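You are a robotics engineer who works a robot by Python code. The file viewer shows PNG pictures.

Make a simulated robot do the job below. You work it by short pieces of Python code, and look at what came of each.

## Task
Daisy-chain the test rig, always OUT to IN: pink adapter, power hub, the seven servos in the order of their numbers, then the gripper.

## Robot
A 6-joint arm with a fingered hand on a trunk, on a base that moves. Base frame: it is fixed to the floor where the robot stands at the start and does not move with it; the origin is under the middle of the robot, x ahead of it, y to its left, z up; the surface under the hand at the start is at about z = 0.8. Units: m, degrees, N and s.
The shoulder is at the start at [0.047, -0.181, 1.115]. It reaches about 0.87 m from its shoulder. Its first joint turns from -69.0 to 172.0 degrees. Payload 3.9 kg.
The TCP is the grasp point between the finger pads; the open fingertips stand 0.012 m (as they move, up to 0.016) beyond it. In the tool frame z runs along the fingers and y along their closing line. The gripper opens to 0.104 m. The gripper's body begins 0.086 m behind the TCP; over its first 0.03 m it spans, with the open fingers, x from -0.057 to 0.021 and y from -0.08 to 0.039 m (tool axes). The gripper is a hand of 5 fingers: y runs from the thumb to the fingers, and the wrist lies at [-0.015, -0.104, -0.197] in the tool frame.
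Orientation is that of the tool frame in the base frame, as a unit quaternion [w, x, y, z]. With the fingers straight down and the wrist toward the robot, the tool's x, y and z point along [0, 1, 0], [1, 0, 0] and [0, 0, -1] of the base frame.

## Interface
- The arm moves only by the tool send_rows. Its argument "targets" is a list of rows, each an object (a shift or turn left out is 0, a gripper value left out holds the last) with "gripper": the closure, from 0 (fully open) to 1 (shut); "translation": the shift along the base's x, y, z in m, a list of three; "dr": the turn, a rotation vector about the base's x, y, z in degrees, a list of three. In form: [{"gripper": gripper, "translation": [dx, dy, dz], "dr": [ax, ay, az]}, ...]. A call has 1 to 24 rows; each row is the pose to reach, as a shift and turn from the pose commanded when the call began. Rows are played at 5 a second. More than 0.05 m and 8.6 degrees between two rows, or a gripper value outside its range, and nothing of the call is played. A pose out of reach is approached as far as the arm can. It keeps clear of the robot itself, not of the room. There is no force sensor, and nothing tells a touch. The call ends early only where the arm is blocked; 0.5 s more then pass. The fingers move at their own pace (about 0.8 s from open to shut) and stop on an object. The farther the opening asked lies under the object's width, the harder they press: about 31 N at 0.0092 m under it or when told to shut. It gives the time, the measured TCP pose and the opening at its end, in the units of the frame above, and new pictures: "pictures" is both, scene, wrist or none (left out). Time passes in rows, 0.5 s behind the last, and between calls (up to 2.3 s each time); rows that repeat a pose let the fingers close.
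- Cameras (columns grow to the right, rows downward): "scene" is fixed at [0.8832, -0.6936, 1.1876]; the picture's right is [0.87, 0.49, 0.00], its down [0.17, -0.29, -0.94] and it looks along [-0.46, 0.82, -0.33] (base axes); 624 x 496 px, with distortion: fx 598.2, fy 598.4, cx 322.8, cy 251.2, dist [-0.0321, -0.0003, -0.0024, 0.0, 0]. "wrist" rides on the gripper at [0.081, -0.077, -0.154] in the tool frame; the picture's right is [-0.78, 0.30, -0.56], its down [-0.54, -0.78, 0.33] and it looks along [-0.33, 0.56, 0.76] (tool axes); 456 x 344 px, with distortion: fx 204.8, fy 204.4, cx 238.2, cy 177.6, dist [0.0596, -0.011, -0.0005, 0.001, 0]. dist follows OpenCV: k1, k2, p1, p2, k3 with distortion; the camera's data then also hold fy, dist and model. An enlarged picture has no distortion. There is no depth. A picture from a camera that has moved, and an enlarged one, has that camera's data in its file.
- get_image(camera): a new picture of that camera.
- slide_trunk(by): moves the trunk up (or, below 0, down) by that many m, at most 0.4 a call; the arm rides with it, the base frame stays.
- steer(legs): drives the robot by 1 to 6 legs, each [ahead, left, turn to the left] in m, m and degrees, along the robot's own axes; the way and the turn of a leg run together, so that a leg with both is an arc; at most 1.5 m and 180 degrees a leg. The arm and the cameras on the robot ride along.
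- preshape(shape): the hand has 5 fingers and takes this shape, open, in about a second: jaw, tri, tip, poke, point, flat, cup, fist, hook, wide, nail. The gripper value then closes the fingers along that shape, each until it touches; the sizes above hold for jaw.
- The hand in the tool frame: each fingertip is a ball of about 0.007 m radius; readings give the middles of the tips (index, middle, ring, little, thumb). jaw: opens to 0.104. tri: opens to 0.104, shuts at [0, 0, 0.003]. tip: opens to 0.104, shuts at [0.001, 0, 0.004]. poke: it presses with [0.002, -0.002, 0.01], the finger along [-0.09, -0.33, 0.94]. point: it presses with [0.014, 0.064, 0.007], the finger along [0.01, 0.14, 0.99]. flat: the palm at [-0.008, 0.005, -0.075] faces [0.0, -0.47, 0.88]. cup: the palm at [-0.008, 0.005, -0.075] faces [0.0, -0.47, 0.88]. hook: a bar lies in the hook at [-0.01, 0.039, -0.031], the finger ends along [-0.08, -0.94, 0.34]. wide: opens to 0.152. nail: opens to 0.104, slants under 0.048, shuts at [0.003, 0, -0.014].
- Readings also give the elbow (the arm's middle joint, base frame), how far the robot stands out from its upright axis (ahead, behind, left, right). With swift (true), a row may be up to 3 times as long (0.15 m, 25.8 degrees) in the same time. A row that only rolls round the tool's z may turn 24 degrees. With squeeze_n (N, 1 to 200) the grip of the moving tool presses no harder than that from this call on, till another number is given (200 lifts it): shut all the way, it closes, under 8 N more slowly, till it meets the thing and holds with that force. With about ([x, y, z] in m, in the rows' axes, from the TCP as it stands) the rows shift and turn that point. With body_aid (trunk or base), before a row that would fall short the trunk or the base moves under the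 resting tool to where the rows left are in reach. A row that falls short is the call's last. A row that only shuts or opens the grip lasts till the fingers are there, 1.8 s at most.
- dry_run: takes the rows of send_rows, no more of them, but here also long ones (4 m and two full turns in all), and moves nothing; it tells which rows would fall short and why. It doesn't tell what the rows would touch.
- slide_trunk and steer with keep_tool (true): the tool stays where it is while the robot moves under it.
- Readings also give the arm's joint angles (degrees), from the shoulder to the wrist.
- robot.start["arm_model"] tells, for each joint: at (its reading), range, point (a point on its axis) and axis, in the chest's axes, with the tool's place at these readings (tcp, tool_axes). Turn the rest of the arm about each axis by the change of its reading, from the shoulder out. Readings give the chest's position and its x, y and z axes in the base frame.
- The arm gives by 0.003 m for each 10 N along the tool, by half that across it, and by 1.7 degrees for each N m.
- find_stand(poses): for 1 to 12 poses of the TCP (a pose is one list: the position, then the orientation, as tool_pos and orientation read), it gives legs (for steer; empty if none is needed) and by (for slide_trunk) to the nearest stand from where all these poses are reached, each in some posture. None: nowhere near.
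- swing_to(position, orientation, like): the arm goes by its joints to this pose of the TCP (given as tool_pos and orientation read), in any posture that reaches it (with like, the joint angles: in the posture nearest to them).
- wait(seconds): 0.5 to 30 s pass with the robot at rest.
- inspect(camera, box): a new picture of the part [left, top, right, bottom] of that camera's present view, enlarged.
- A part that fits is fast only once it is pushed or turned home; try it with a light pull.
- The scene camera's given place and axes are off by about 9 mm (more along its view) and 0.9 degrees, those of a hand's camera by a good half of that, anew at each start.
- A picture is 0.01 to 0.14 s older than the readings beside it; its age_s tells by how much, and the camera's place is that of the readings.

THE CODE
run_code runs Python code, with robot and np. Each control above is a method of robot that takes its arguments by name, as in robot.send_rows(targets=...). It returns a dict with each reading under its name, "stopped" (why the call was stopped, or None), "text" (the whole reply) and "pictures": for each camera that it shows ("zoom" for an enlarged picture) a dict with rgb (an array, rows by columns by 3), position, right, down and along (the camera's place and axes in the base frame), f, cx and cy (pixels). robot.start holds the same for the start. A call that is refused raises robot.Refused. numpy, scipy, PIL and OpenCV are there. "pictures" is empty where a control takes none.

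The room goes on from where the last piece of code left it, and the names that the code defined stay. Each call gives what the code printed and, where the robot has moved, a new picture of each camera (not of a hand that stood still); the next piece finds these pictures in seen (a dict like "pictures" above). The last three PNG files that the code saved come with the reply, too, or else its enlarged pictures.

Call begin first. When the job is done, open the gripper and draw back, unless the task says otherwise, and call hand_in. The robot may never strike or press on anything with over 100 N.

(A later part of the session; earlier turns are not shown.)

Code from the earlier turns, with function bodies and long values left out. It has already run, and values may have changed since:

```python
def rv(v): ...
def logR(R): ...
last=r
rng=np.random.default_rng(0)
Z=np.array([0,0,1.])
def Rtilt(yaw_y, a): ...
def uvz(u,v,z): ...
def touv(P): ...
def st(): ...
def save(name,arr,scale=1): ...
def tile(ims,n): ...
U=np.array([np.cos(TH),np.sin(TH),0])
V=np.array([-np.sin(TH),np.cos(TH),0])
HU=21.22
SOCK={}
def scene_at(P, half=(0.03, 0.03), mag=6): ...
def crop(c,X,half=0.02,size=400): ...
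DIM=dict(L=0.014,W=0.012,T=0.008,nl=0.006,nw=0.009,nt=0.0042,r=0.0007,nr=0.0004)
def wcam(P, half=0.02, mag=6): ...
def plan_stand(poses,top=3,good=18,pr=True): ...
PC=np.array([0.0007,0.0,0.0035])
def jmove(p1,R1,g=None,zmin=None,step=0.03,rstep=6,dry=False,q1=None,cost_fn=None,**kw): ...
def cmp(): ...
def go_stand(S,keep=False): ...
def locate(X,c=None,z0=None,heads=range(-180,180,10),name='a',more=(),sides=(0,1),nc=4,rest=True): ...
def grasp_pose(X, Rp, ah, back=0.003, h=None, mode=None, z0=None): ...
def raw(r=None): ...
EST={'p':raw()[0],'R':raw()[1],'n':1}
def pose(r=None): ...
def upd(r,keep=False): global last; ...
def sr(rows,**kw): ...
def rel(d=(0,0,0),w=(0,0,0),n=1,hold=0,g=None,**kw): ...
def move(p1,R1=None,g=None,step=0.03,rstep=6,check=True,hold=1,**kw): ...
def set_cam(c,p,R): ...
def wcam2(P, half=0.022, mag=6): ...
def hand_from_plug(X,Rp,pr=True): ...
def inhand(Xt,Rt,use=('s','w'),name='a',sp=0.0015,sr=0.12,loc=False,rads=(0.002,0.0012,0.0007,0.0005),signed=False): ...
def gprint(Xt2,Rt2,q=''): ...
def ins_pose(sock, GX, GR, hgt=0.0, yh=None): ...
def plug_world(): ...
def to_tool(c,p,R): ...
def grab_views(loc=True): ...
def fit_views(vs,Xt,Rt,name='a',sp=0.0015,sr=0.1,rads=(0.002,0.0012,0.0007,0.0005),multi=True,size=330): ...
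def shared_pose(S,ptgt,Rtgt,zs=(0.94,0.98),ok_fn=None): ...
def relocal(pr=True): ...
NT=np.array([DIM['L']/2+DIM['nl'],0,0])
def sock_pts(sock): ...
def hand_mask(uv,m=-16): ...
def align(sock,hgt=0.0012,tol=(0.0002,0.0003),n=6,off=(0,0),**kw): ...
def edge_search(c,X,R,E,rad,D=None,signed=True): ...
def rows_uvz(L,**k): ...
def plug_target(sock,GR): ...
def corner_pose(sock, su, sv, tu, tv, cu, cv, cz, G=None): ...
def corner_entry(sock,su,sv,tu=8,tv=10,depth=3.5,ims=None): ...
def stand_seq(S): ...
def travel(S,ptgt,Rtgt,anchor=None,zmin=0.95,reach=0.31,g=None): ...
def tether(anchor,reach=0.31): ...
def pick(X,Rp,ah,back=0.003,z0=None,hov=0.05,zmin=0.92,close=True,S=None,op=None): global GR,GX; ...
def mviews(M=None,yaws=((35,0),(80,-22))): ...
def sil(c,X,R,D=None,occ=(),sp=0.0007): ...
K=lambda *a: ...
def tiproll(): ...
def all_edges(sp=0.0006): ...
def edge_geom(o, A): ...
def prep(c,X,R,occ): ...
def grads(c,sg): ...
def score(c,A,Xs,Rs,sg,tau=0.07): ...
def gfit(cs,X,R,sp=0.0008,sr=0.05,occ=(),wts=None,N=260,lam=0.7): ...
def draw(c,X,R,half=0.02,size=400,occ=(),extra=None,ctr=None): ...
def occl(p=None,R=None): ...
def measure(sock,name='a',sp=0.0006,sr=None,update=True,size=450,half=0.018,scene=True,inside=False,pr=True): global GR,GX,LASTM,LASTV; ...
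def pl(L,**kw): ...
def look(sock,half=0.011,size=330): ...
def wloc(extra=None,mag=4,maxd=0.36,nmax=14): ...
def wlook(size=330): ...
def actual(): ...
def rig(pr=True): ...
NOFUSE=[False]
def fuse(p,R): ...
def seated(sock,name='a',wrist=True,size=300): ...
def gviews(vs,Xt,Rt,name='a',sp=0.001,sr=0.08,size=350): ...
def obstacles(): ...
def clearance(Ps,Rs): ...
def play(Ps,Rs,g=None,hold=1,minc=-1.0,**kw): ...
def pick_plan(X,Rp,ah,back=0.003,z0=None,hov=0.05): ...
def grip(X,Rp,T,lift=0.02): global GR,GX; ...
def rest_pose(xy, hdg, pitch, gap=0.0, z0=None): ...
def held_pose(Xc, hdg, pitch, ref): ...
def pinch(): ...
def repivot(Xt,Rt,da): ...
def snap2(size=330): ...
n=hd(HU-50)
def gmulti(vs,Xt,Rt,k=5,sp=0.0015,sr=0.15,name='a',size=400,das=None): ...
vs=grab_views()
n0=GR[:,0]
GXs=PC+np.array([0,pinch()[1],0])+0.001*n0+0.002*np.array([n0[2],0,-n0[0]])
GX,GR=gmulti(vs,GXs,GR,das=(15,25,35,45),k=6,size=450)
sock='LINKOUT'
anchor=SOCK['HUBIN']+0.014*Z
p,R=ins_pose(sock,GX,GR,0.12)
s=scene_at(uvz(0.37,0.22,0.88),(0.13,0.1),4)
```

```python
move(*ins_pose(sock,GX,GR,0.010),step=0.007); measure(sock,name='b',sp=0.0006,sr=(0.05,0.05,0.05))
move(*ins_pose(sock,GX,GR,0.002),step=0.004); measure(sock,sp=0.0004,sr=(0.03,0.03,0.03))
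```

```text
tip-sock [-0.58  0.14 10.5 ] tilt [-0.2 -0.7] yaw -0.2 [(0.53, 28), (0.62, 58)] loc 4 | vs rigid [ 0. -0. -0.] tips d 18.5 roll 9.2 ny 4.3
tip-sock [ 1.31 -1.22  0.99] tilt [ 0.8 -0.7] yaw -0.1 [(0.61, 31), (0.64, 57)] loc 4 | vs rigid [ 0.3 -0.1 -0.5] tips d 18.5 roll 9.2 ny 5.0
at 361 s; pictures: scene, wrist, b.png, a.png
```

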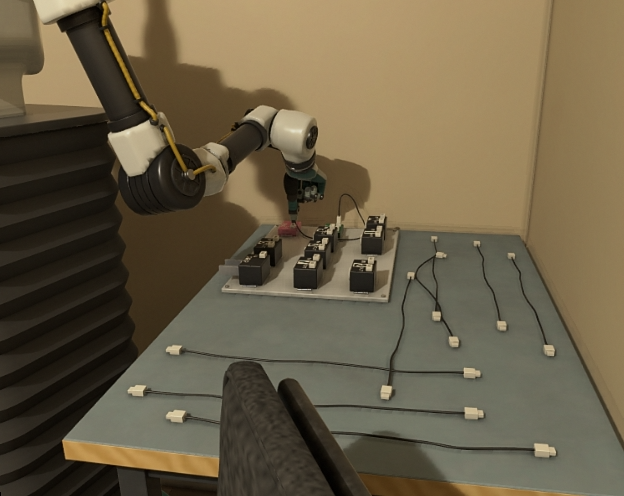

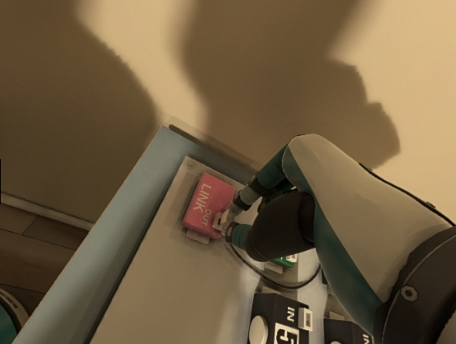

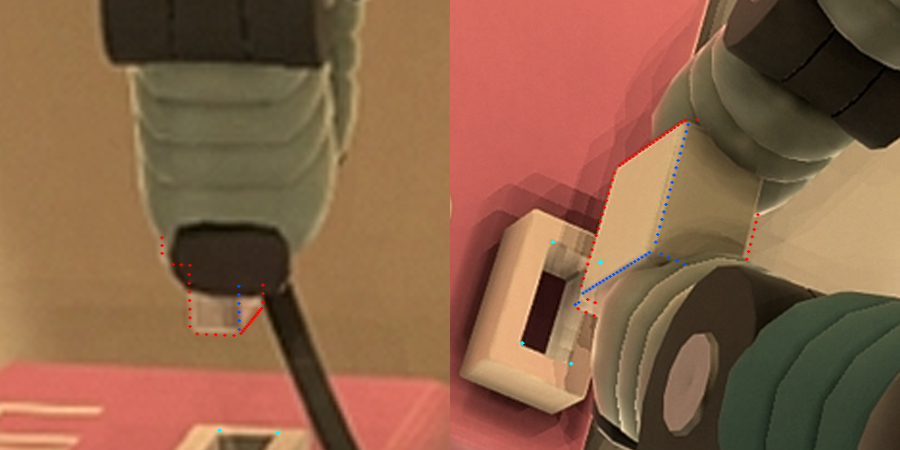

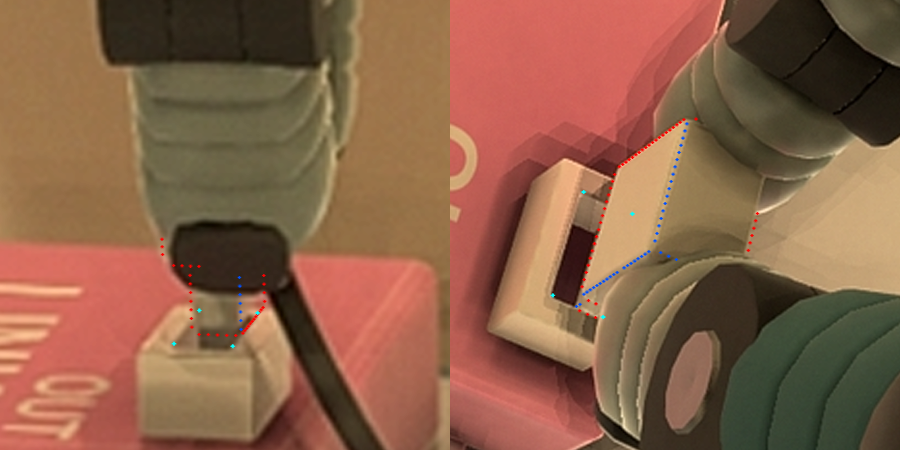

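```python
def align(sock,hgt=0.0015,tol=(0.0003,0.0004),n=7,**kw):
    for k in range(n):
        p,R=ins_pose(sock,GX,GR,hgt)
        if np.degrees(np.linalg.norm(logR(R@pose()[1].T)))<1.2: R=pose()[1]; X,Rp=plug_world(); p=pose()[0]+SOCK[sock]+hgt*Z-(X+Rp@NT)
        move(p,R,step=0.004); e,X,Rp=measure(sock,sp=0.0003,sr=(0.02,0.02,0.02),name=None,**kw)
        if abs(e[0])<tol[0] and abs(e[1])<tol[1] and e[2]>0.0002: break
    return e
def probe(sock,G,sp=0.0008,sr=0.05,size=300):
    # plug pose while in contact; leaves the commanded pose alone
    p,R=actual(); X0,R0=p+R@G[0],R@G[1]; w=set_cam(wcam([X0],0.02),p,R); s=scene_at([X0,SOCK[sock]],(0.02,0.02))
    oc=occl(p,R)+[(SOCK[sock]-0.005*Z-0.007*V,SOCK[sock]-0.005*Z+0.003*V,0.005)]
    X,Rp,q=gfit([s,w],X0,R0,sp,sr,oc,N=160); e=touv(X+Rp@NT-SOCK[sock])*1000; n=np.degrees(touv(Rp[:,0]))[:2]; wd=touv(Rp[:,1]); wd*=np.sign(wd[1]); lag=touv(p-pose()[0])*1000
    print('tip',e.round(1),'tilt',n.round(1),'yaw',round(np.degrees(-wd[0]),1),'lag',lag.round(1),[a for a,b in q],tiproll())
    im=np.vstack([draw(s,X,Rp,0.014,size,occ=oc,extra=sock_pts(sock),ctr=SOCK[sock]+0.006*Z),draw(w,X,Rp,0.014,size,occ=oc,extra=sock_pts(sock))])
    return e,n,lag,(R.T@(X-p),R.T@Rp),im
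e=align(sock); NOFUSE[0]=True; G=(GX,GR); ims=[]
rel(-e[0]*U-e[1]*V-(e[2]+0.0015)*Z,n=3,hold=1); o=probe(sock,G); G=o[3]; ims.append(o[4])
rel(-0.0015*Z,n=2,hold=1); o=probe(sock,G); G=o[3]; ims.append(o[4])
save('a',np.hstack(ims))
```

```text
tip-sock [0.01 0.5  1.4 ] tilt [ 1.1 -0.4] yaw -0.4 [(0.6, 32), (0.65, 55)] loc 4 | vs rigid [ 0.2  0.3 -0.2] tips d 18.5 roll 9.2 ny 5.7
tip-sock [0.44 0.4  0.14] tilt [-0.4  0.3] yaw 0.2 [(0.59, 38), (0.66, 51)] loc 4 | vs rigid [ 0.2  0.4 -0.8] tips d 18.5 roll 9.2 ny 5.4
tip-sock [-0.49  0.45  1.76] tilt [-0.4  0.6] yaw 0.2 [(0.66, 39), (0.66, 48)] loc 4 | vs rigid [ 0.1  0.2 -0.4] tips d 18.5 roll 9.2 ny 5.0
tip-sock [-0.41  0.78  1.11] tilt [-0.5  0.7] yaw 0.2 [(0.66, 39), (0.66, 48)] loc 4 | vs rigid [ 0.   0.1 -0.1] tips d 18.5 roll 9.2 ny 4.7
tip-sock [ 0.58 -0.08  1.64] tilt [-0.8  0.6] yaw 0.3 [(0.64, 39), (0.64, 48)] loc 4 | vs rigid [-0.  0. -0.] tips d 18.5 roll 9.2 ny 4.7
tip-sock [ 0.64 -0.1   1.61] tilt [-0.8  0.6] yaw 0.3 [(0.64, 39), (0.64, 48)] loc 4 | vs rigid [-0.  0.  0.] tips d 18.5 roll 9.2 ny 4.7
tip-sock [-0.14 -0.23  0.92] tilt [-0.9  0.5] yaw 0.5 [(0.61, 39), (0.66, 48)] loc 4 | vs rigid [ 0.  -0.  -0.1] tips d 18.5 roll 9.2 ny 4.7
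tip [-0.1  0.6 -1.3] tilt [-0.3  0.3] yaw 0.7 lag [-0.3  0.5  0.4] [0.67, 0.65] tips d 18.5 roll 9.2 ny 4.8
tip [ 0.6  0.3 -2.7] tilt [ 0.9 -0.1] yaw 0.7 lag [-0.2  0.2  0.7] [0.69, 0.66] tips d 18.5 roll 9.2 ny 4.8
at 367 s; pictures: scene, wrist, a.png
```

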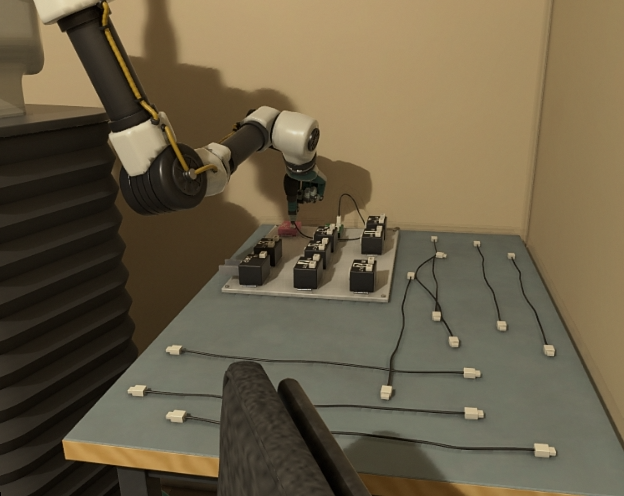

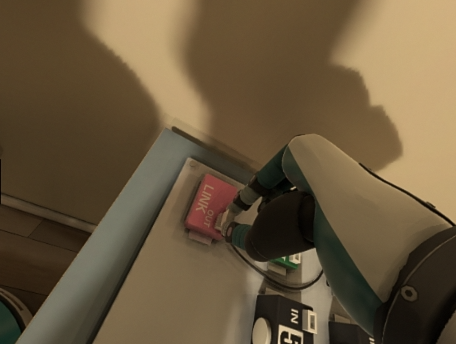

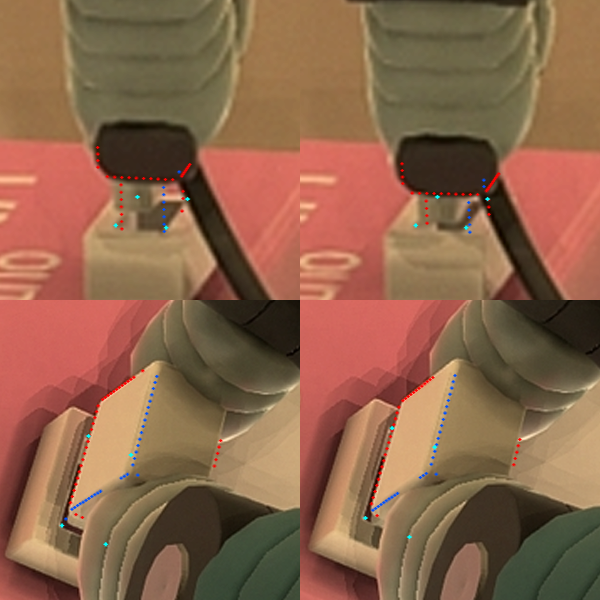

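```python
import inspect as _ins
ims=[]
o=probe(sock,G); G=o[3]; ims.append(o[4])
for k in range(2):
    rel(-0.0015*Z,n=2,hold=1); o=probe(sock,G); G=o[3]; ims.append(o[4])
save('a',np.hstack(ims))
```

```text
tip [ 0.6  0.3 -2.7] tilt [ 0.8 -0.1] yaw 0.7 lag [-0.2  0.2  0.7] [0.7, 0.66] tips d 18.5 roll 9.2 ny 4.8
tip [ 0.9  0.7 -3.9] tilt [1.  0.6] yaw 1.0 lag [-0.1  0.2  1.4] [0.69, 0.67] tips d 18.5 roll 9.2 ny 4.8
tip [ 0.9  1.1 -4.9] tilt [1. 0.] yaw 3.1 lag [-0.   1.2  2. ] [0.69, 0.68] tips d 17.6 roll 14.4 ny 1.1
at 369 s; pictures: scene, wrist, a.png
```

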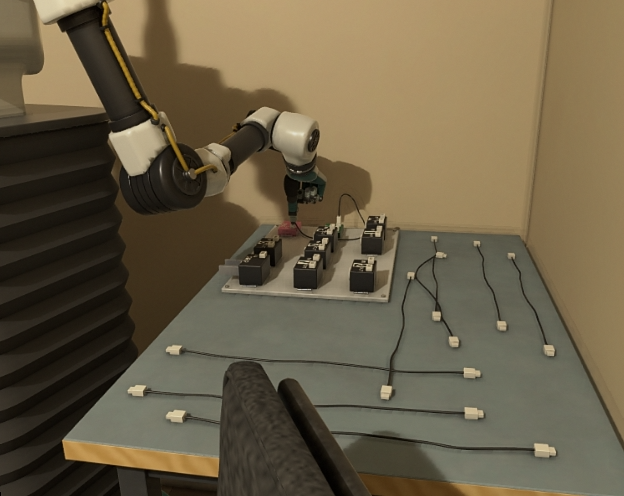

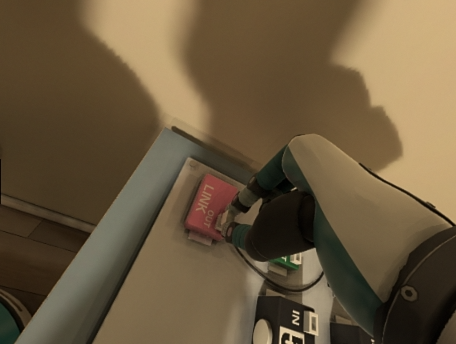

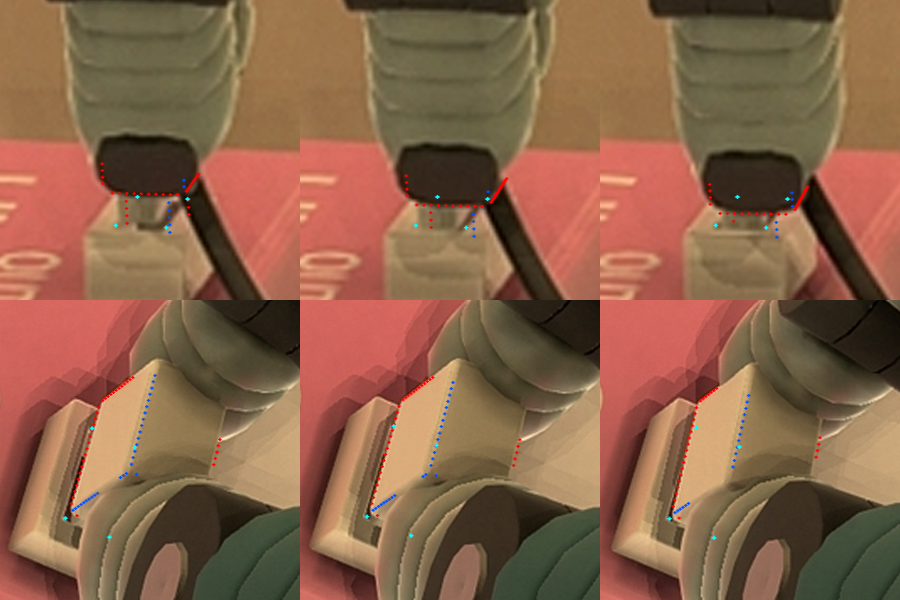

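```python
ims=[]
for k in range(2):
    rel(-0.0015*Z,n=2,hold=1); o=probe(sock,G); G=o[3]; ims.append(o[4])
save('a',np.hstack(ims))
```

```text
tip [ 1.2  1.5 -5.3] tilt [-0.6  0.4] yaw 4.7 lag [0.1 1.1 2.8] [0.7, 0.65] tips d 17.1 roll 13.4 ny 0.9
tip [ 0.9  2.  -5.6] tilt [-2.7  1. ] yaw 5.3 lag [-0.   1.3  3.9] [0.73, 0.69] tips d 17.1 roll 13.4 ny 0.9
at 370 s; pictures: scene, wrist, a.png
```

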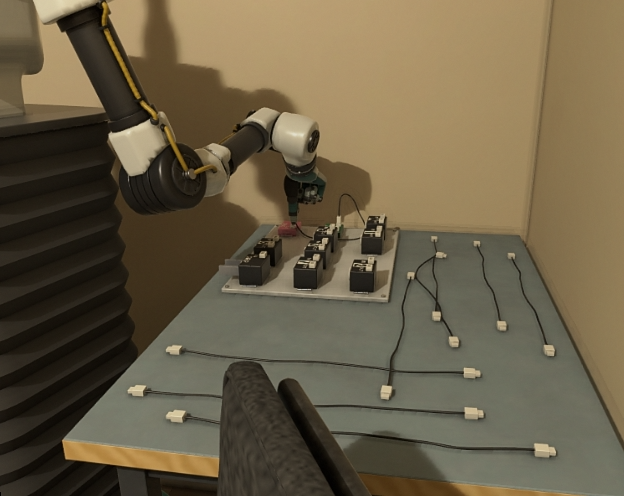

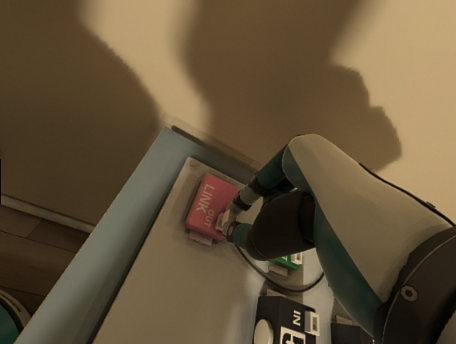

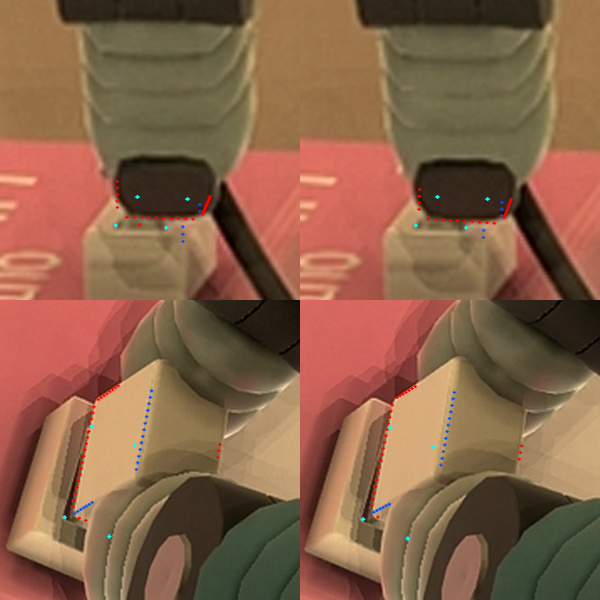

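```python
p,R=actual(); X0=SOCK[sock]+0.005*Z
w=set_cam(wcam([X0],0.025),p,R); s=scene_at([X0],(0.025,0.025))
R0=np.stack([-Z,V,np.cross(-Z,V)],1); Xs=SOCK[sock]+Z*(DIM['L']/2+0.0003)
save('a',tile([crop(s,X0,0.018,500)['rgb'],crop(w,X0,0.018,500)['rgb'],draw(s,Xs,R0,0.018,500,ctr=X0),draw(w,Xs,R0,0.018,500,ctr=X0)],2))
f=np.array(last['fingertips']); print(f); print([(touv(p+R@x-SOCK[sock])*1000).round(1) for x in f[[0,4]]])
```

```text
[[ 0.0017  0.0023  0.004 ]
 [-0.0084 -0.0021 -0.057 ]
 [-0.0251 -0.0033 -0.0652]
 [-0.0373 -0.006  -0.0694]
 [-0.0021 -0.0143  0.0029]]
[array([ 1.5,  8.8, 12.3]), array([ 4.3, -8.1, 11.9])]
at 370 s; pictures: a.png
```

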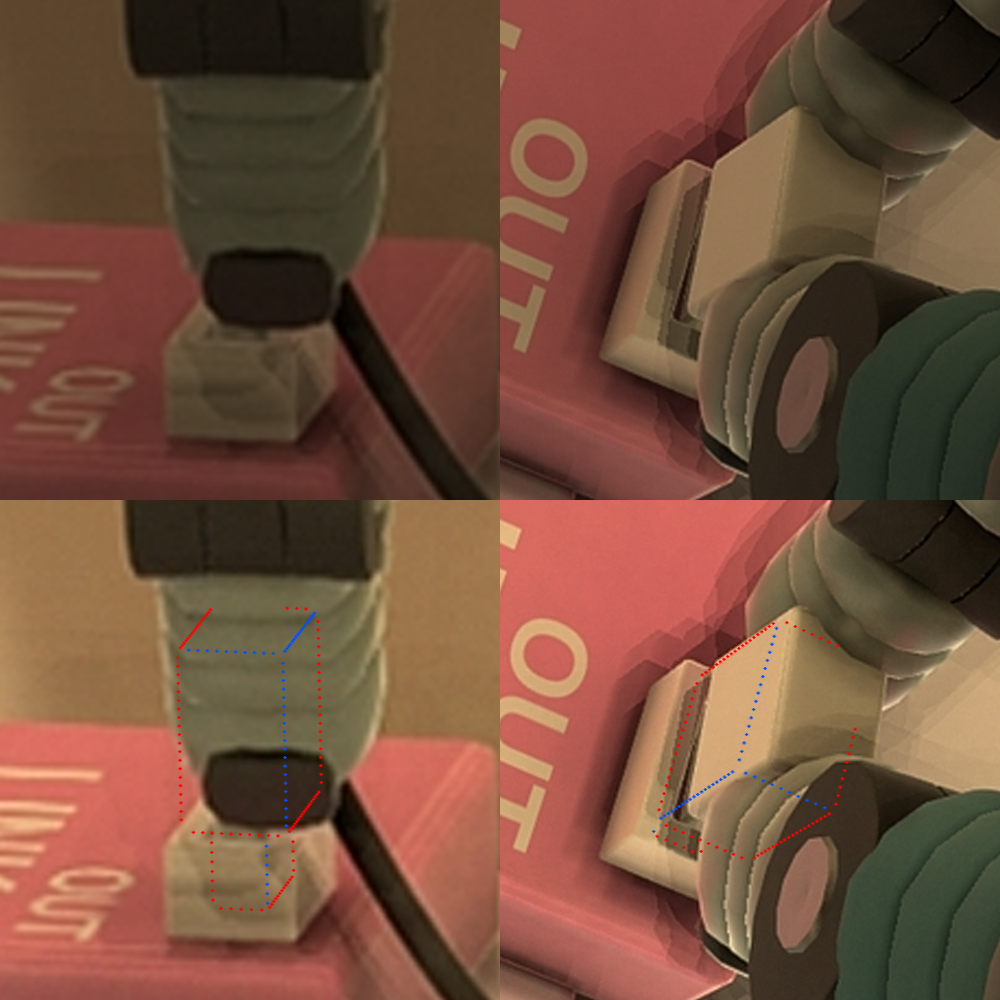

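```python
def depth(sock,size=330,z0s=(0,0.001,0.002,0.003,0.004),pr=True):
    # plug assumed upright in the socket: only its height is free
    p,R=actual(); R0=np.stack([-Z,V,np.cross(-Z,V)],1); Xs=SOCK[sock]+Z*(DIM['L']/2)
    w=set_cam(wcam([Xs],0.02),p,R); s=scene_at([Xs],(0.02,0.02)); f=np.array(last['fingertips'])
    oc=occl(p,R)+[(SOCK[sock]-0.005*Z-0.007*V,SOCK[sock]-0.005*Z+0.003*V,0.005)]; best=None
    for z in z0s:
        X,Rp,q=gfit([s,w],Xs+z*Z,R0,np.array([0.0006,0.0002,0.0002]),0.015,oc,N=140); sc=sum((a-0.3)*b for a,b in q)
        if best is None or sc>best[0]: best=(sc,X,Rp,q)
    sc,X,Rp,q=best; e=touv(X+Rp@NT-SOCK[sock])*1000; lag=touv(p-pose()[0])*1000
    if pr: print('tip',e.round(1),'tilt',np.degrees(touv(Rp[:,0])[:2]).round(1),'lag',lag.round(1),q,'pads',[(touv(p+R@x-SOCK[sock])*1000).round(1).tolist() for x in f[[0,4]]])
    return e,lag,np.vstack([draw(s,X,Rp,0.014,size,occ=oc,ctr=SOCK[sock]+0.006*Z),draw(w,X,Rp,0.014,size,occ=oc,ctr=SOCK[sock]+0.006*Z)])
ims=[depth(sock)[2]]
rel(-0.0008*U,n=2,hold=1); ims.append(depth(sock)[2])
rel(-0.0008*U,n=2,hold=1); ims.append(depth(sock)[2])
save('a',np.hstack(ims))
```

```text
tip [-0.1 -0.1 -1.8] tilt [-0.3 -0.1] lag [-0.   1.3  3.9] [(0.65, 14), (0.61, 54)] pads [[1.5, 8.7, 12.3], [4.3, -8.1, 11.9]]
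tip [-0.1 -0.1 -1.8] tilt [-0.2 -0.1] lag [1.  1.6 3.3] [(0.73, 12), (0.61, 57)] pads [[1.7, 9.1, 11.7], [4.5, -7.7, 11.3]]
tip [-0.3  0.1 -2.7] tilt [0.9 0. ] lag [0.7 1.4 3.3] [(0.61, 10), (0.55, 47)] pads [[0.6, 8.8, 11.7], [3.4, -8.0, 11.3]]
at 371 s; pictures: scene, wrist, a.png
```

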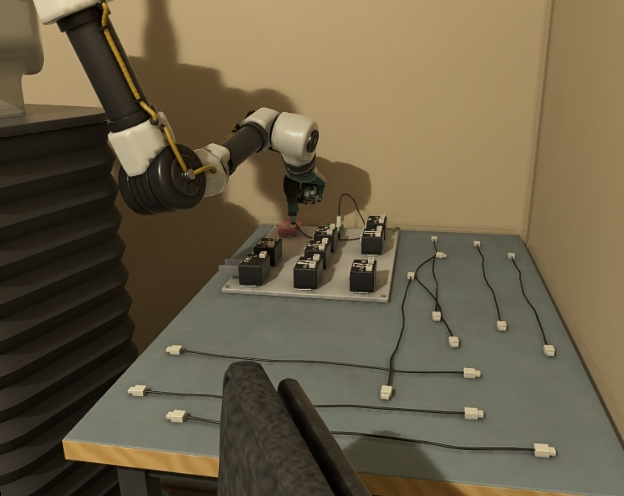

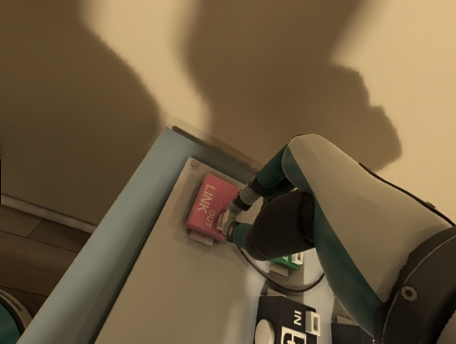

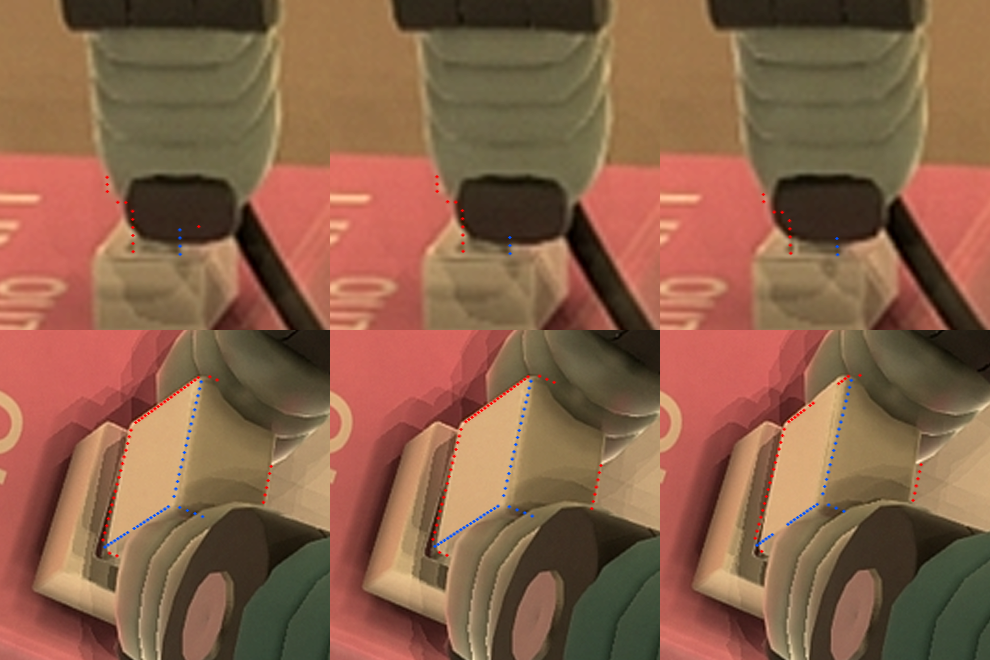

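```python
ims=[]
rel(-0.0008*U,n=2,hold=1); ims.append(depth(sock)[2])
rel(-0.0005*U-0.0007*Z,n=2,hold=1); ims.append(depth(sock)[2])
save('a',np.hstack(ims))
```

```text
tip [ 0.6 -0.1 -5.3] tilt [ 1.2 -0.2] lag [1.3 1.3 3.2] [(0.75, 18), (0.5, 34)] pads [[0.5, 8.7, 11.6], [3.3, -8.1, 11.2]]
tip [ 0.1  0.1 -5.6] tilt [0.2 0.1] lag [0.8 1.1 3.7] [(0.78, 17), (0.45, 29)] pads [[-0.6, 8.5, 11.4], [2.3, -8.3, 11.0]]
at 373 s; pictures: scene, wrist, a.png
```

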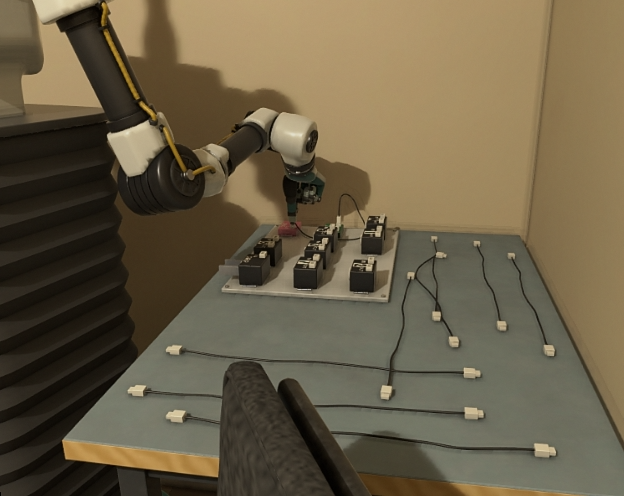

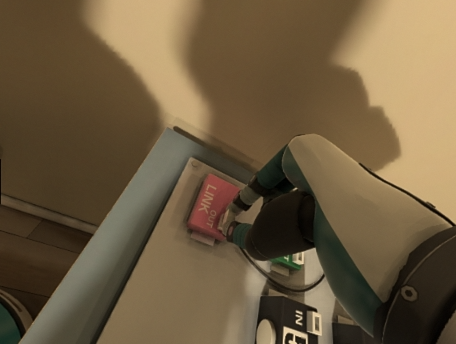

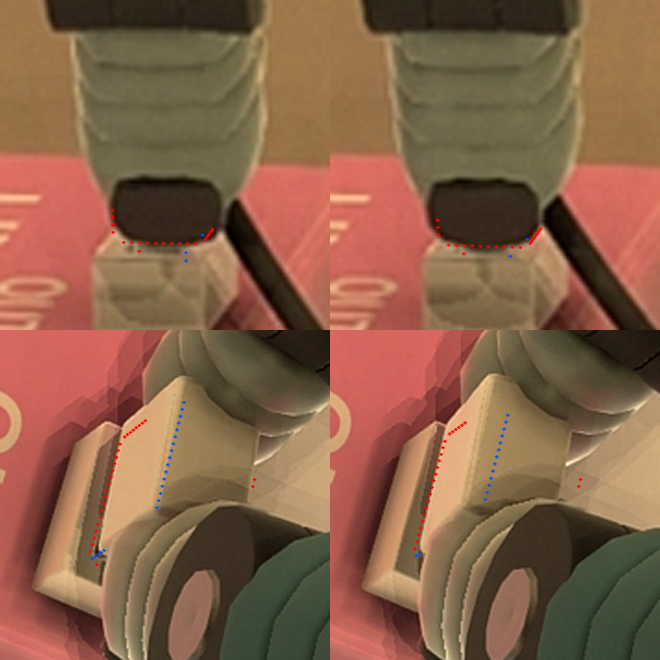

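```python
def infit(sock,size=400,zs=(-0.0005,-0.002,-0.0035,-0.005),tus=(-15,-7,0,7),tvs=(0,),pr=True,wonly=False):
    p,R=actual(); R0=np.stack([-Z,V,np.cross(-Z,V)],1); Xs=SOCK[sock]+Z*0.008
    w=set_cam(wcam([Xs],0.02),p,R); s=scene_at([Xs],(0.02,0.02)); f=np.array(last['fingertips'])
    oc=occl(p,R)+[(SOCK[sock]-0.005*Z-0.007*V,SOCK[sock]-0.005*Z+0.003*V,0.005)]; out=[]
    for z in zs:
      for tu in tus:
       for tv in tvs:
        R1=rv(np.radians(tu*V-tv*U))@R0; X1=SOCK[sock]+z*Z-R1@NT
        X,Rp,q=gfit([w] if wonly else [s,w],X1,R1,np.array([0.0006,0.0004,0.0006]),0.05,oc,N=140); a,b=q[-1]; out.append(((a-0.3)*b,X,Rp,q))
    out.sort(key=lambda x:-x[0]); lag=touv(p-pose()[0])*1000
    for sc,X,Rp,q in out[:4]:
        wd=touv(Rp[:,1]); wd*=np.sign(wd[1])
        print(round(sc,1),'tip',(touv(X+Rp@NT-SOCK[sock])*1000).round(1),'tilt',np.degrees(touv(Rp[:,0])[:2]).round(1),'yaw',round(np.degrees(-wd[0]),1),q)
    sc,X,Rp,q=out[0]; print('lag',lag.round(1),'pads',[(touv(p+R@x-SOCK[sock])*1000).round(1).tolist() for x in f[[0,4]]])
    c=SOCK[sock]+0.006*Z
    return X,Rp,tile([crop(s,c,0.014,size)['rgb'],crop(w,c,0.014,size)['rgb'],draw(s,X,Rp,0.014,size,occ=oc,ctr=c),draw(w,X,Rp,0.014,size,occ=oc,ctr=c)],2)
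o=infit(sock,500); save('a',o[2])
```

```text
18.6 tip [-0.  -0.5 -1.4] tilt [10.4  1.7] yaw 3.9 [(0.57, 8), (0.62, 58)]
18.2 tip [ 0.3 -0.2 -2.6] tilt [9.9 0.8] yaw 3.8 [(0.52, 6), (0.65, 52)]
16.8 tip [-0.5 -0.4 -1.2] tilt [7.7 0. ] yaw 3.6 [(0.55, 6), (0.58, 60)]
15.6 tip [ 0.6  0.3 -3.8] tilt [9.6 0.7] yaw 3.3 [(0.56, 8), (0.64, 46)]
lag [0.8 1.1 3.7] pads [[-0.6, 8.5, 11.4], [2.3, -8.3, 11.0]]
at 373 s; pictures: a.png
```

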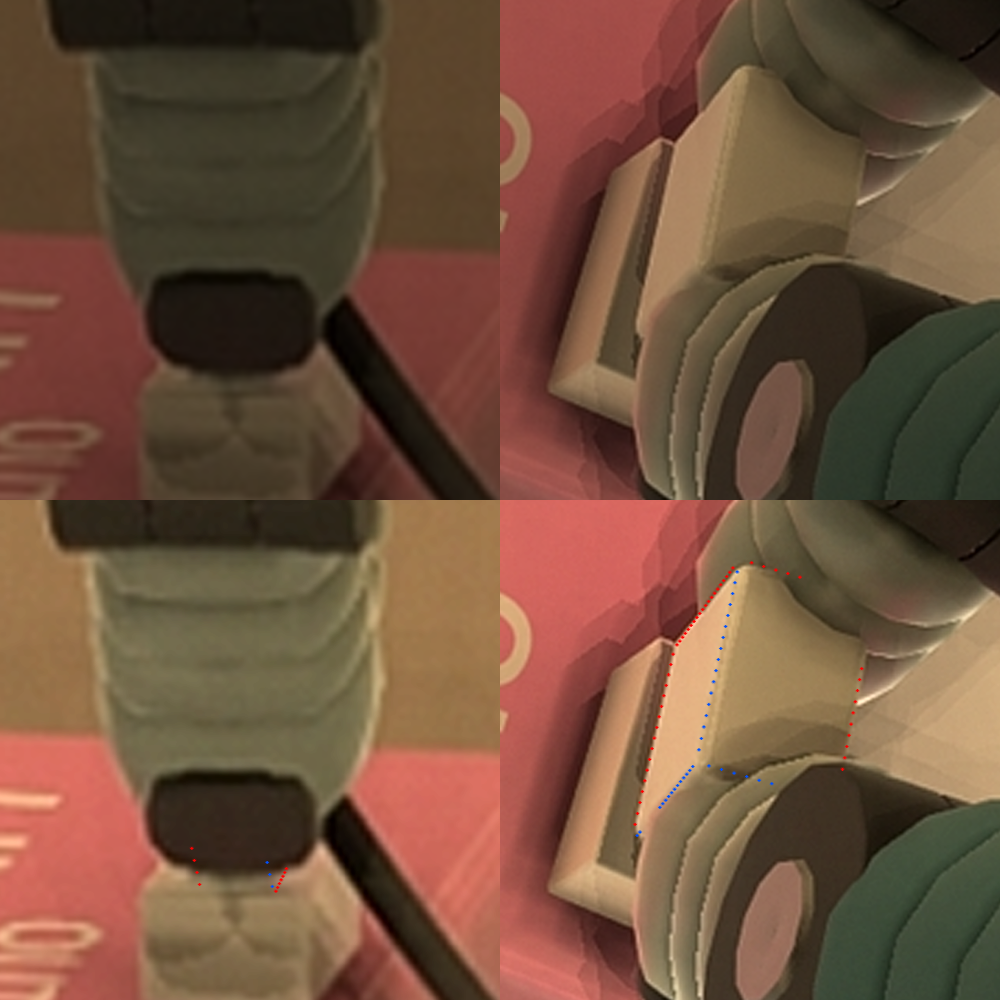

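```python
rel(0.0025*U+0.001*Z,n=3,hold=1); o=infit(sock,400); ims=[o[2]]
rel(0.003*Z,n=3,hold=1); o=infit(sock,400,zs=(0.001,-0.0005,-0.002,-0.0035),tus=(-7,0,7)); ims.append(o[2])
save('a',np.hstack(ims)); print(tiproll())
```

```text
17.7 tip [-0.  -0.4 -2. ] tilt [3.  1.5] yaw 2.4 [(0.6, 12), (0.61, 57)]
17.4 tip [-0.7 -0.9 -1.1] tilt [ 0.  -0.6] yaw 2.5 [(0.68, 10), (0.58, 62)]
17.1 tip [-0.6 -1.  -0.9] tilt [ 0.6 -0.7] yaw 2.8 [(0.69, 10), (0.58, 61)]
16.3 tip [-0.3 -0.4 -2.3] tilt [ 0.3 -0.2] yaw 2.7 [(0.62, 9), (0.62, 51)]
lag [0.  0.6 3.1] pads [[1.1, 8.1, 11.8], [3.9, -8.8, 11.4]]
13.4 tip [ 0.6  0.4 -3.7] tilt [2.9 3.1] yaw 4.3 [(0.52, 3), (0.62, 42)]
12.8 tip [-0.1 -0.2 -2.5] tilt [0.2 0.9] yaw 3.3 [(0.45, 4), (0.59, 44)]
12.1 tip [ 0.3  0.3 -3.8] tilt [0.4 1.5] yaw 3.2 [(0.48, 3), (0.61, 39)]
11.8 tip [-2.5 -0.3 -0.5] tilt [-11.9  -0. ] yaw 3.1 [(0.64, 7), (0.49, 62)]
lag [0.  0.4 0.7] pads [[0.6, 7.0, 12.7], [3.2, -9.7, 10.7]]
tips d 17.0 roll 12.8 ny 6.4
at 375 s; pictures: scene, wrist, a.png
```

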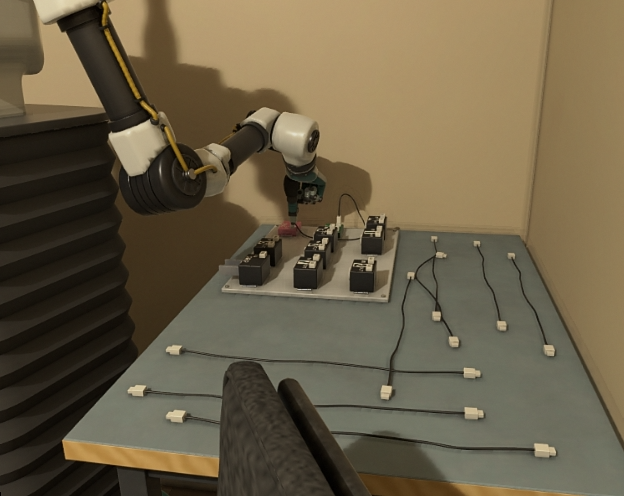

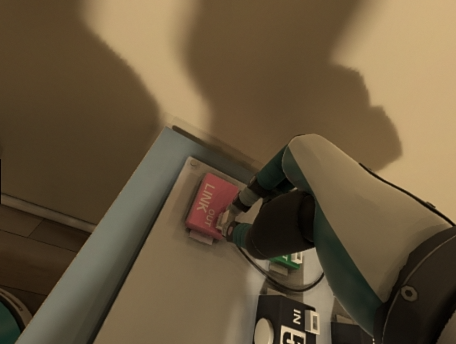

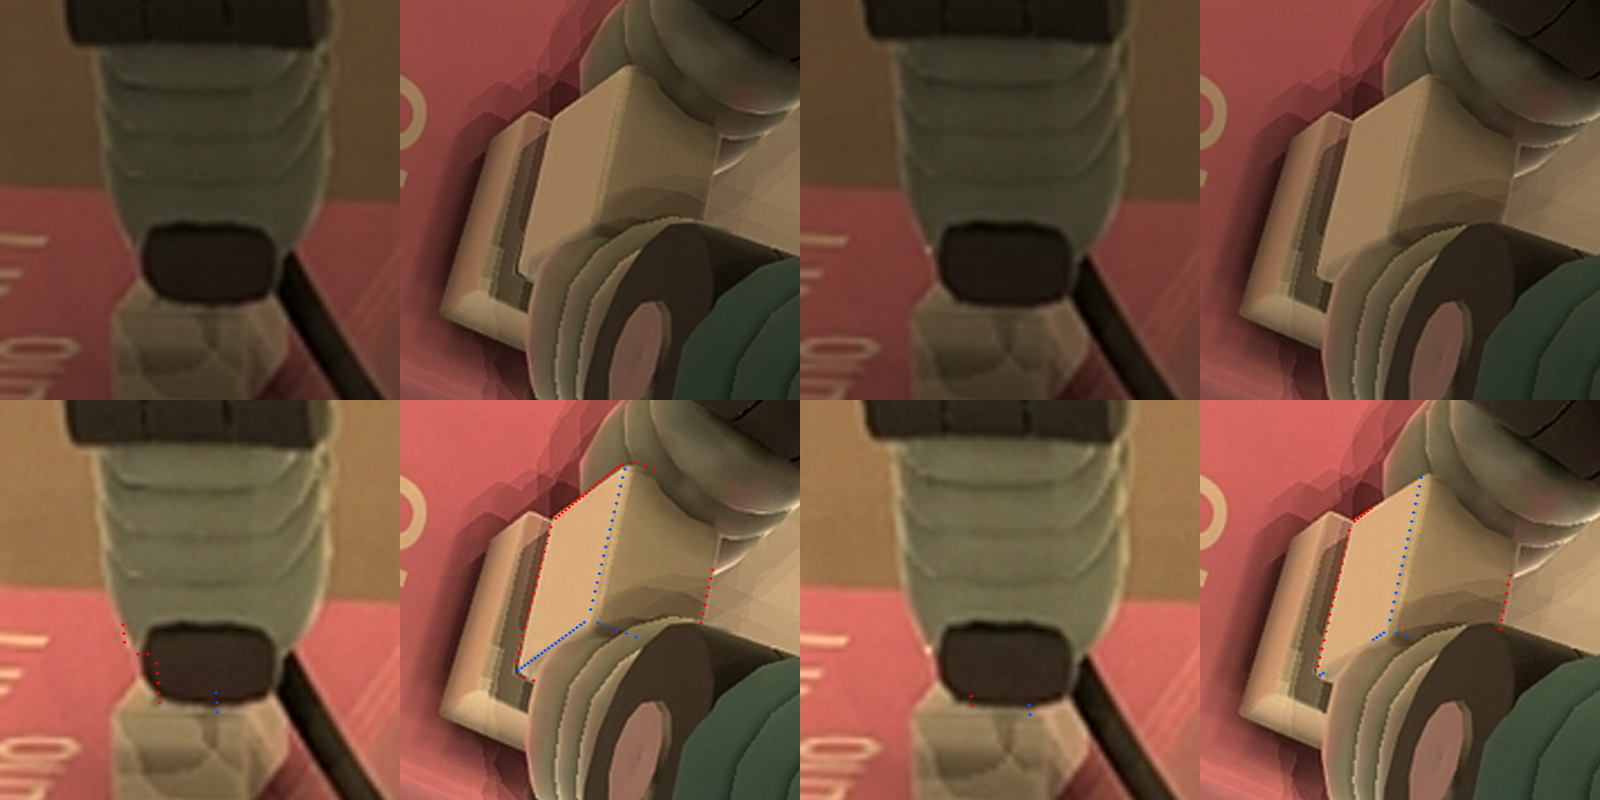

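```python
ims=[]
rel(0.002*Z,n=3,hold=1); o=infit(sock,400,zs=(0.002,0.0005,-0.001,-0.0025),tus=(-7,0,7)); ims.append(o[2])
rel(0.003*Z,n=3,hold=1); o=infit(sock,400,zs=(0.004,0.0025,0.001,-0.0005),tus=(-7,0,7)); ims.append(o[2])
save('a',np.hstack(ims)); print(tiproll())
```

```text
13.2 tip [ 0.4 -0.7 -2.7] tilt [ 4.4 -0.2] yaw 2.0 [(0.58, 7), (0.58, 47)]
12.6 tip [ 0.1 -0.3 -3. ] tilt [1.2 1. ] yaw 1.6 [(0.59, 7), (0.6, 42)]
11.5 tip [-1.9 -0.6 -2.3] tilt [-11.5  -0.9] yaw 1.2 [(0.56, 7), (0.55, 46)]
11.4 tip [-2.4 -0.4 -1.1] tilt [-12.8  -0.6] yaw 1.3 [(0.6, 8), (0.52, 52)]
lag [-0.   0.1 -0.3] pads [[0.5, 6.7, 13.7], [3.1, -10.0, 11.7]]
14.4 tip [-0.4 -0.2 -0.6] tilt [-7.2  0.9] yaw 2.3 [(0.64, 28), (0.62, 45)]
14.1 tip [ 0.8 -0.6 -0. ] tilt [ 3.8 -0.6] yaw 2.2 [(0.66, 28), (0.62, 44)]
14.0 tip [ 0.6  0.  -0.8] tilt [0.8 1.9] yaw 2.1 [(0.63, 31), (0.69, 36)]
14.0 tip [ 0.5 -0.4 -0.2] tilt [1.4 0.4] yaw 1.8 [(0.69, 29), (0.65, 40)]
lag [0.1 0.1 0.3] pads [[0.6, 6.7, 17.4], [3.3, -10.0, 15.4]]
tips d 17.0 roll 12.8 ny 6.4
at 377 s; pictures: scene, wrist, a.png
```

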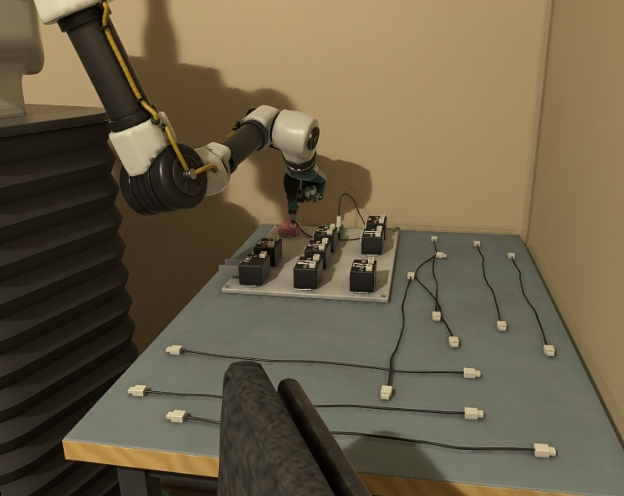

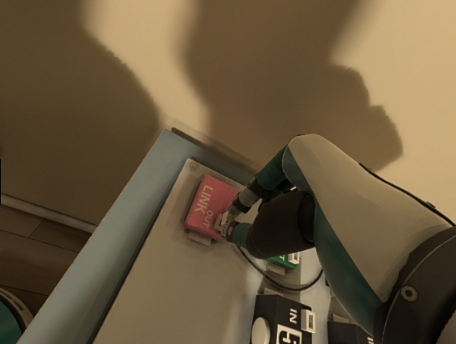

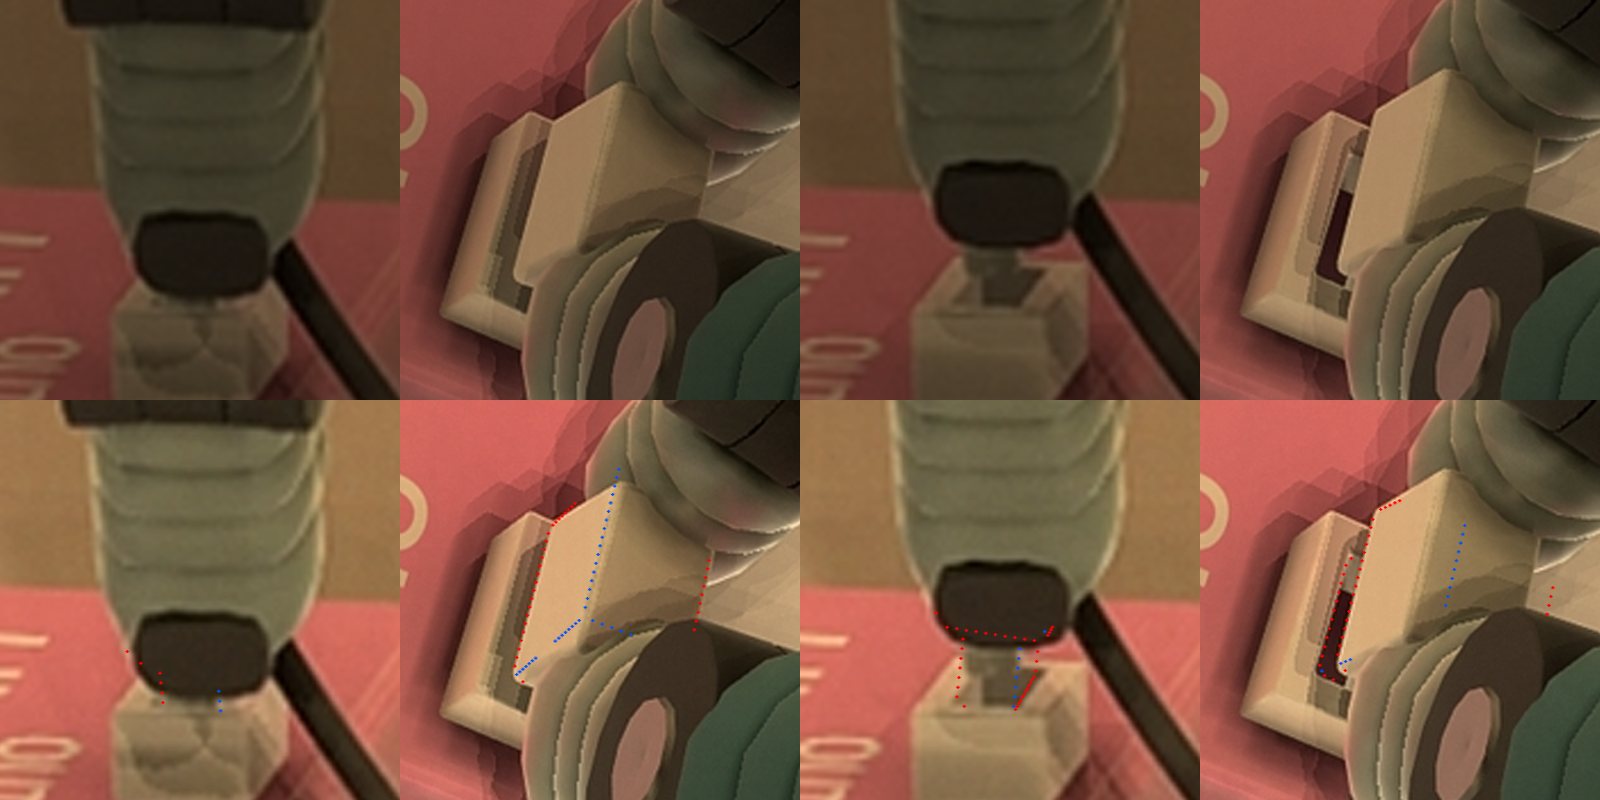

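```python
NOFUSE[0]=False
p,R=actual(); EST.update(p=p,R=R,n=4)
o=infit(sock,600,zs=(0.0018,0.0024,0.003),tus=(-3,0,3),tvs=(-3,0,3)); save('a',o[2])
```

```text
14.4 tip [ 0.4 -0.4 -0. ] tilt [1.1 1.5] yaw 2.3 [(0.68, 27), (0.67, 39)]
13.6 tip [-0.  -0.6  1.9] tilt [1.8 3.1] yaw 3.2 [(0.6, 19), (0.61, 44)]
13.6 tip [-0.1 -0.7  2. ] tilt [1.5 2.9] yaw 3.6 [(0.63, 17), (0.61, 44)]
13.6 tip [-0.1 -0.6  2. ] tilt [1.7 3.4] yaw 3.4 [(0.63, 17), (0.59, 47)]
lag [ 0.  0. -0.] pads [[0.6, 6.7, 17.4], [3.3, -10.0, 15.4]]
at 377 s; pictures: a.png
```

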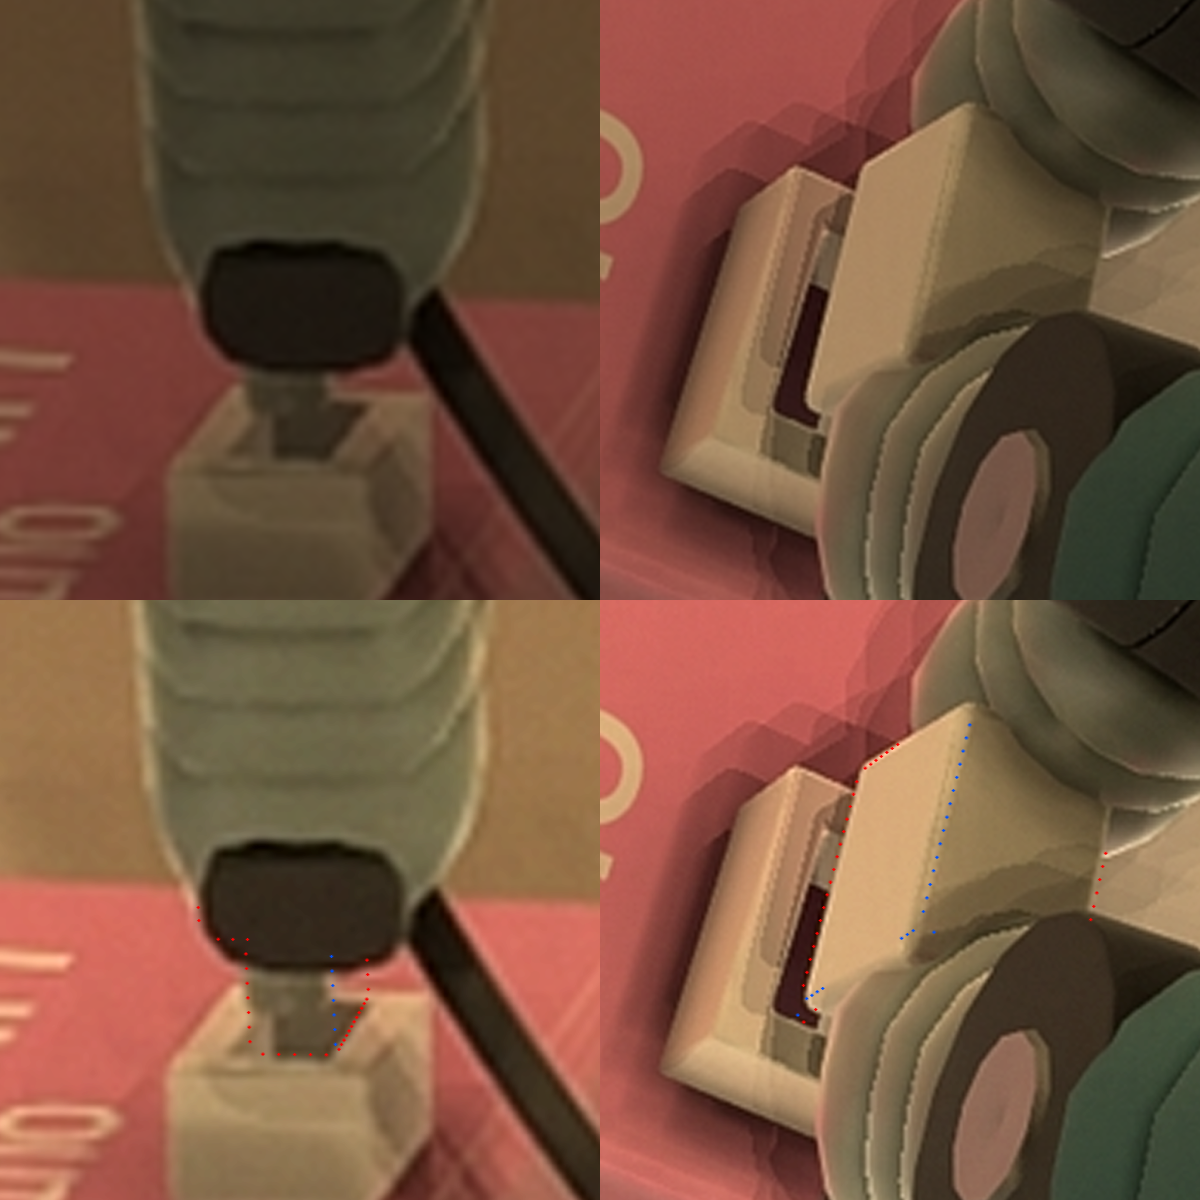

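```python
c=SOCK[sock]+0.03*U; s=scene_at([c],(0.07,0.05)); p,R=pose(); w=set_cam(wcam([SOCK[sock]+0.03*U-0.02*V],0.07,4),p,R)
save('a',tile([np.clip(crop(s,c,0.06,700)['rgb']*1.5,0,255).astype(np.uint8),np.clip(crop(w,SOCK[sock]+0.03*U-0.02*V,0.07,700)['rgb']*1.3,0,255).astype(np.uint8)],2))
```

```text
at 377 s; pictures: a.png
```

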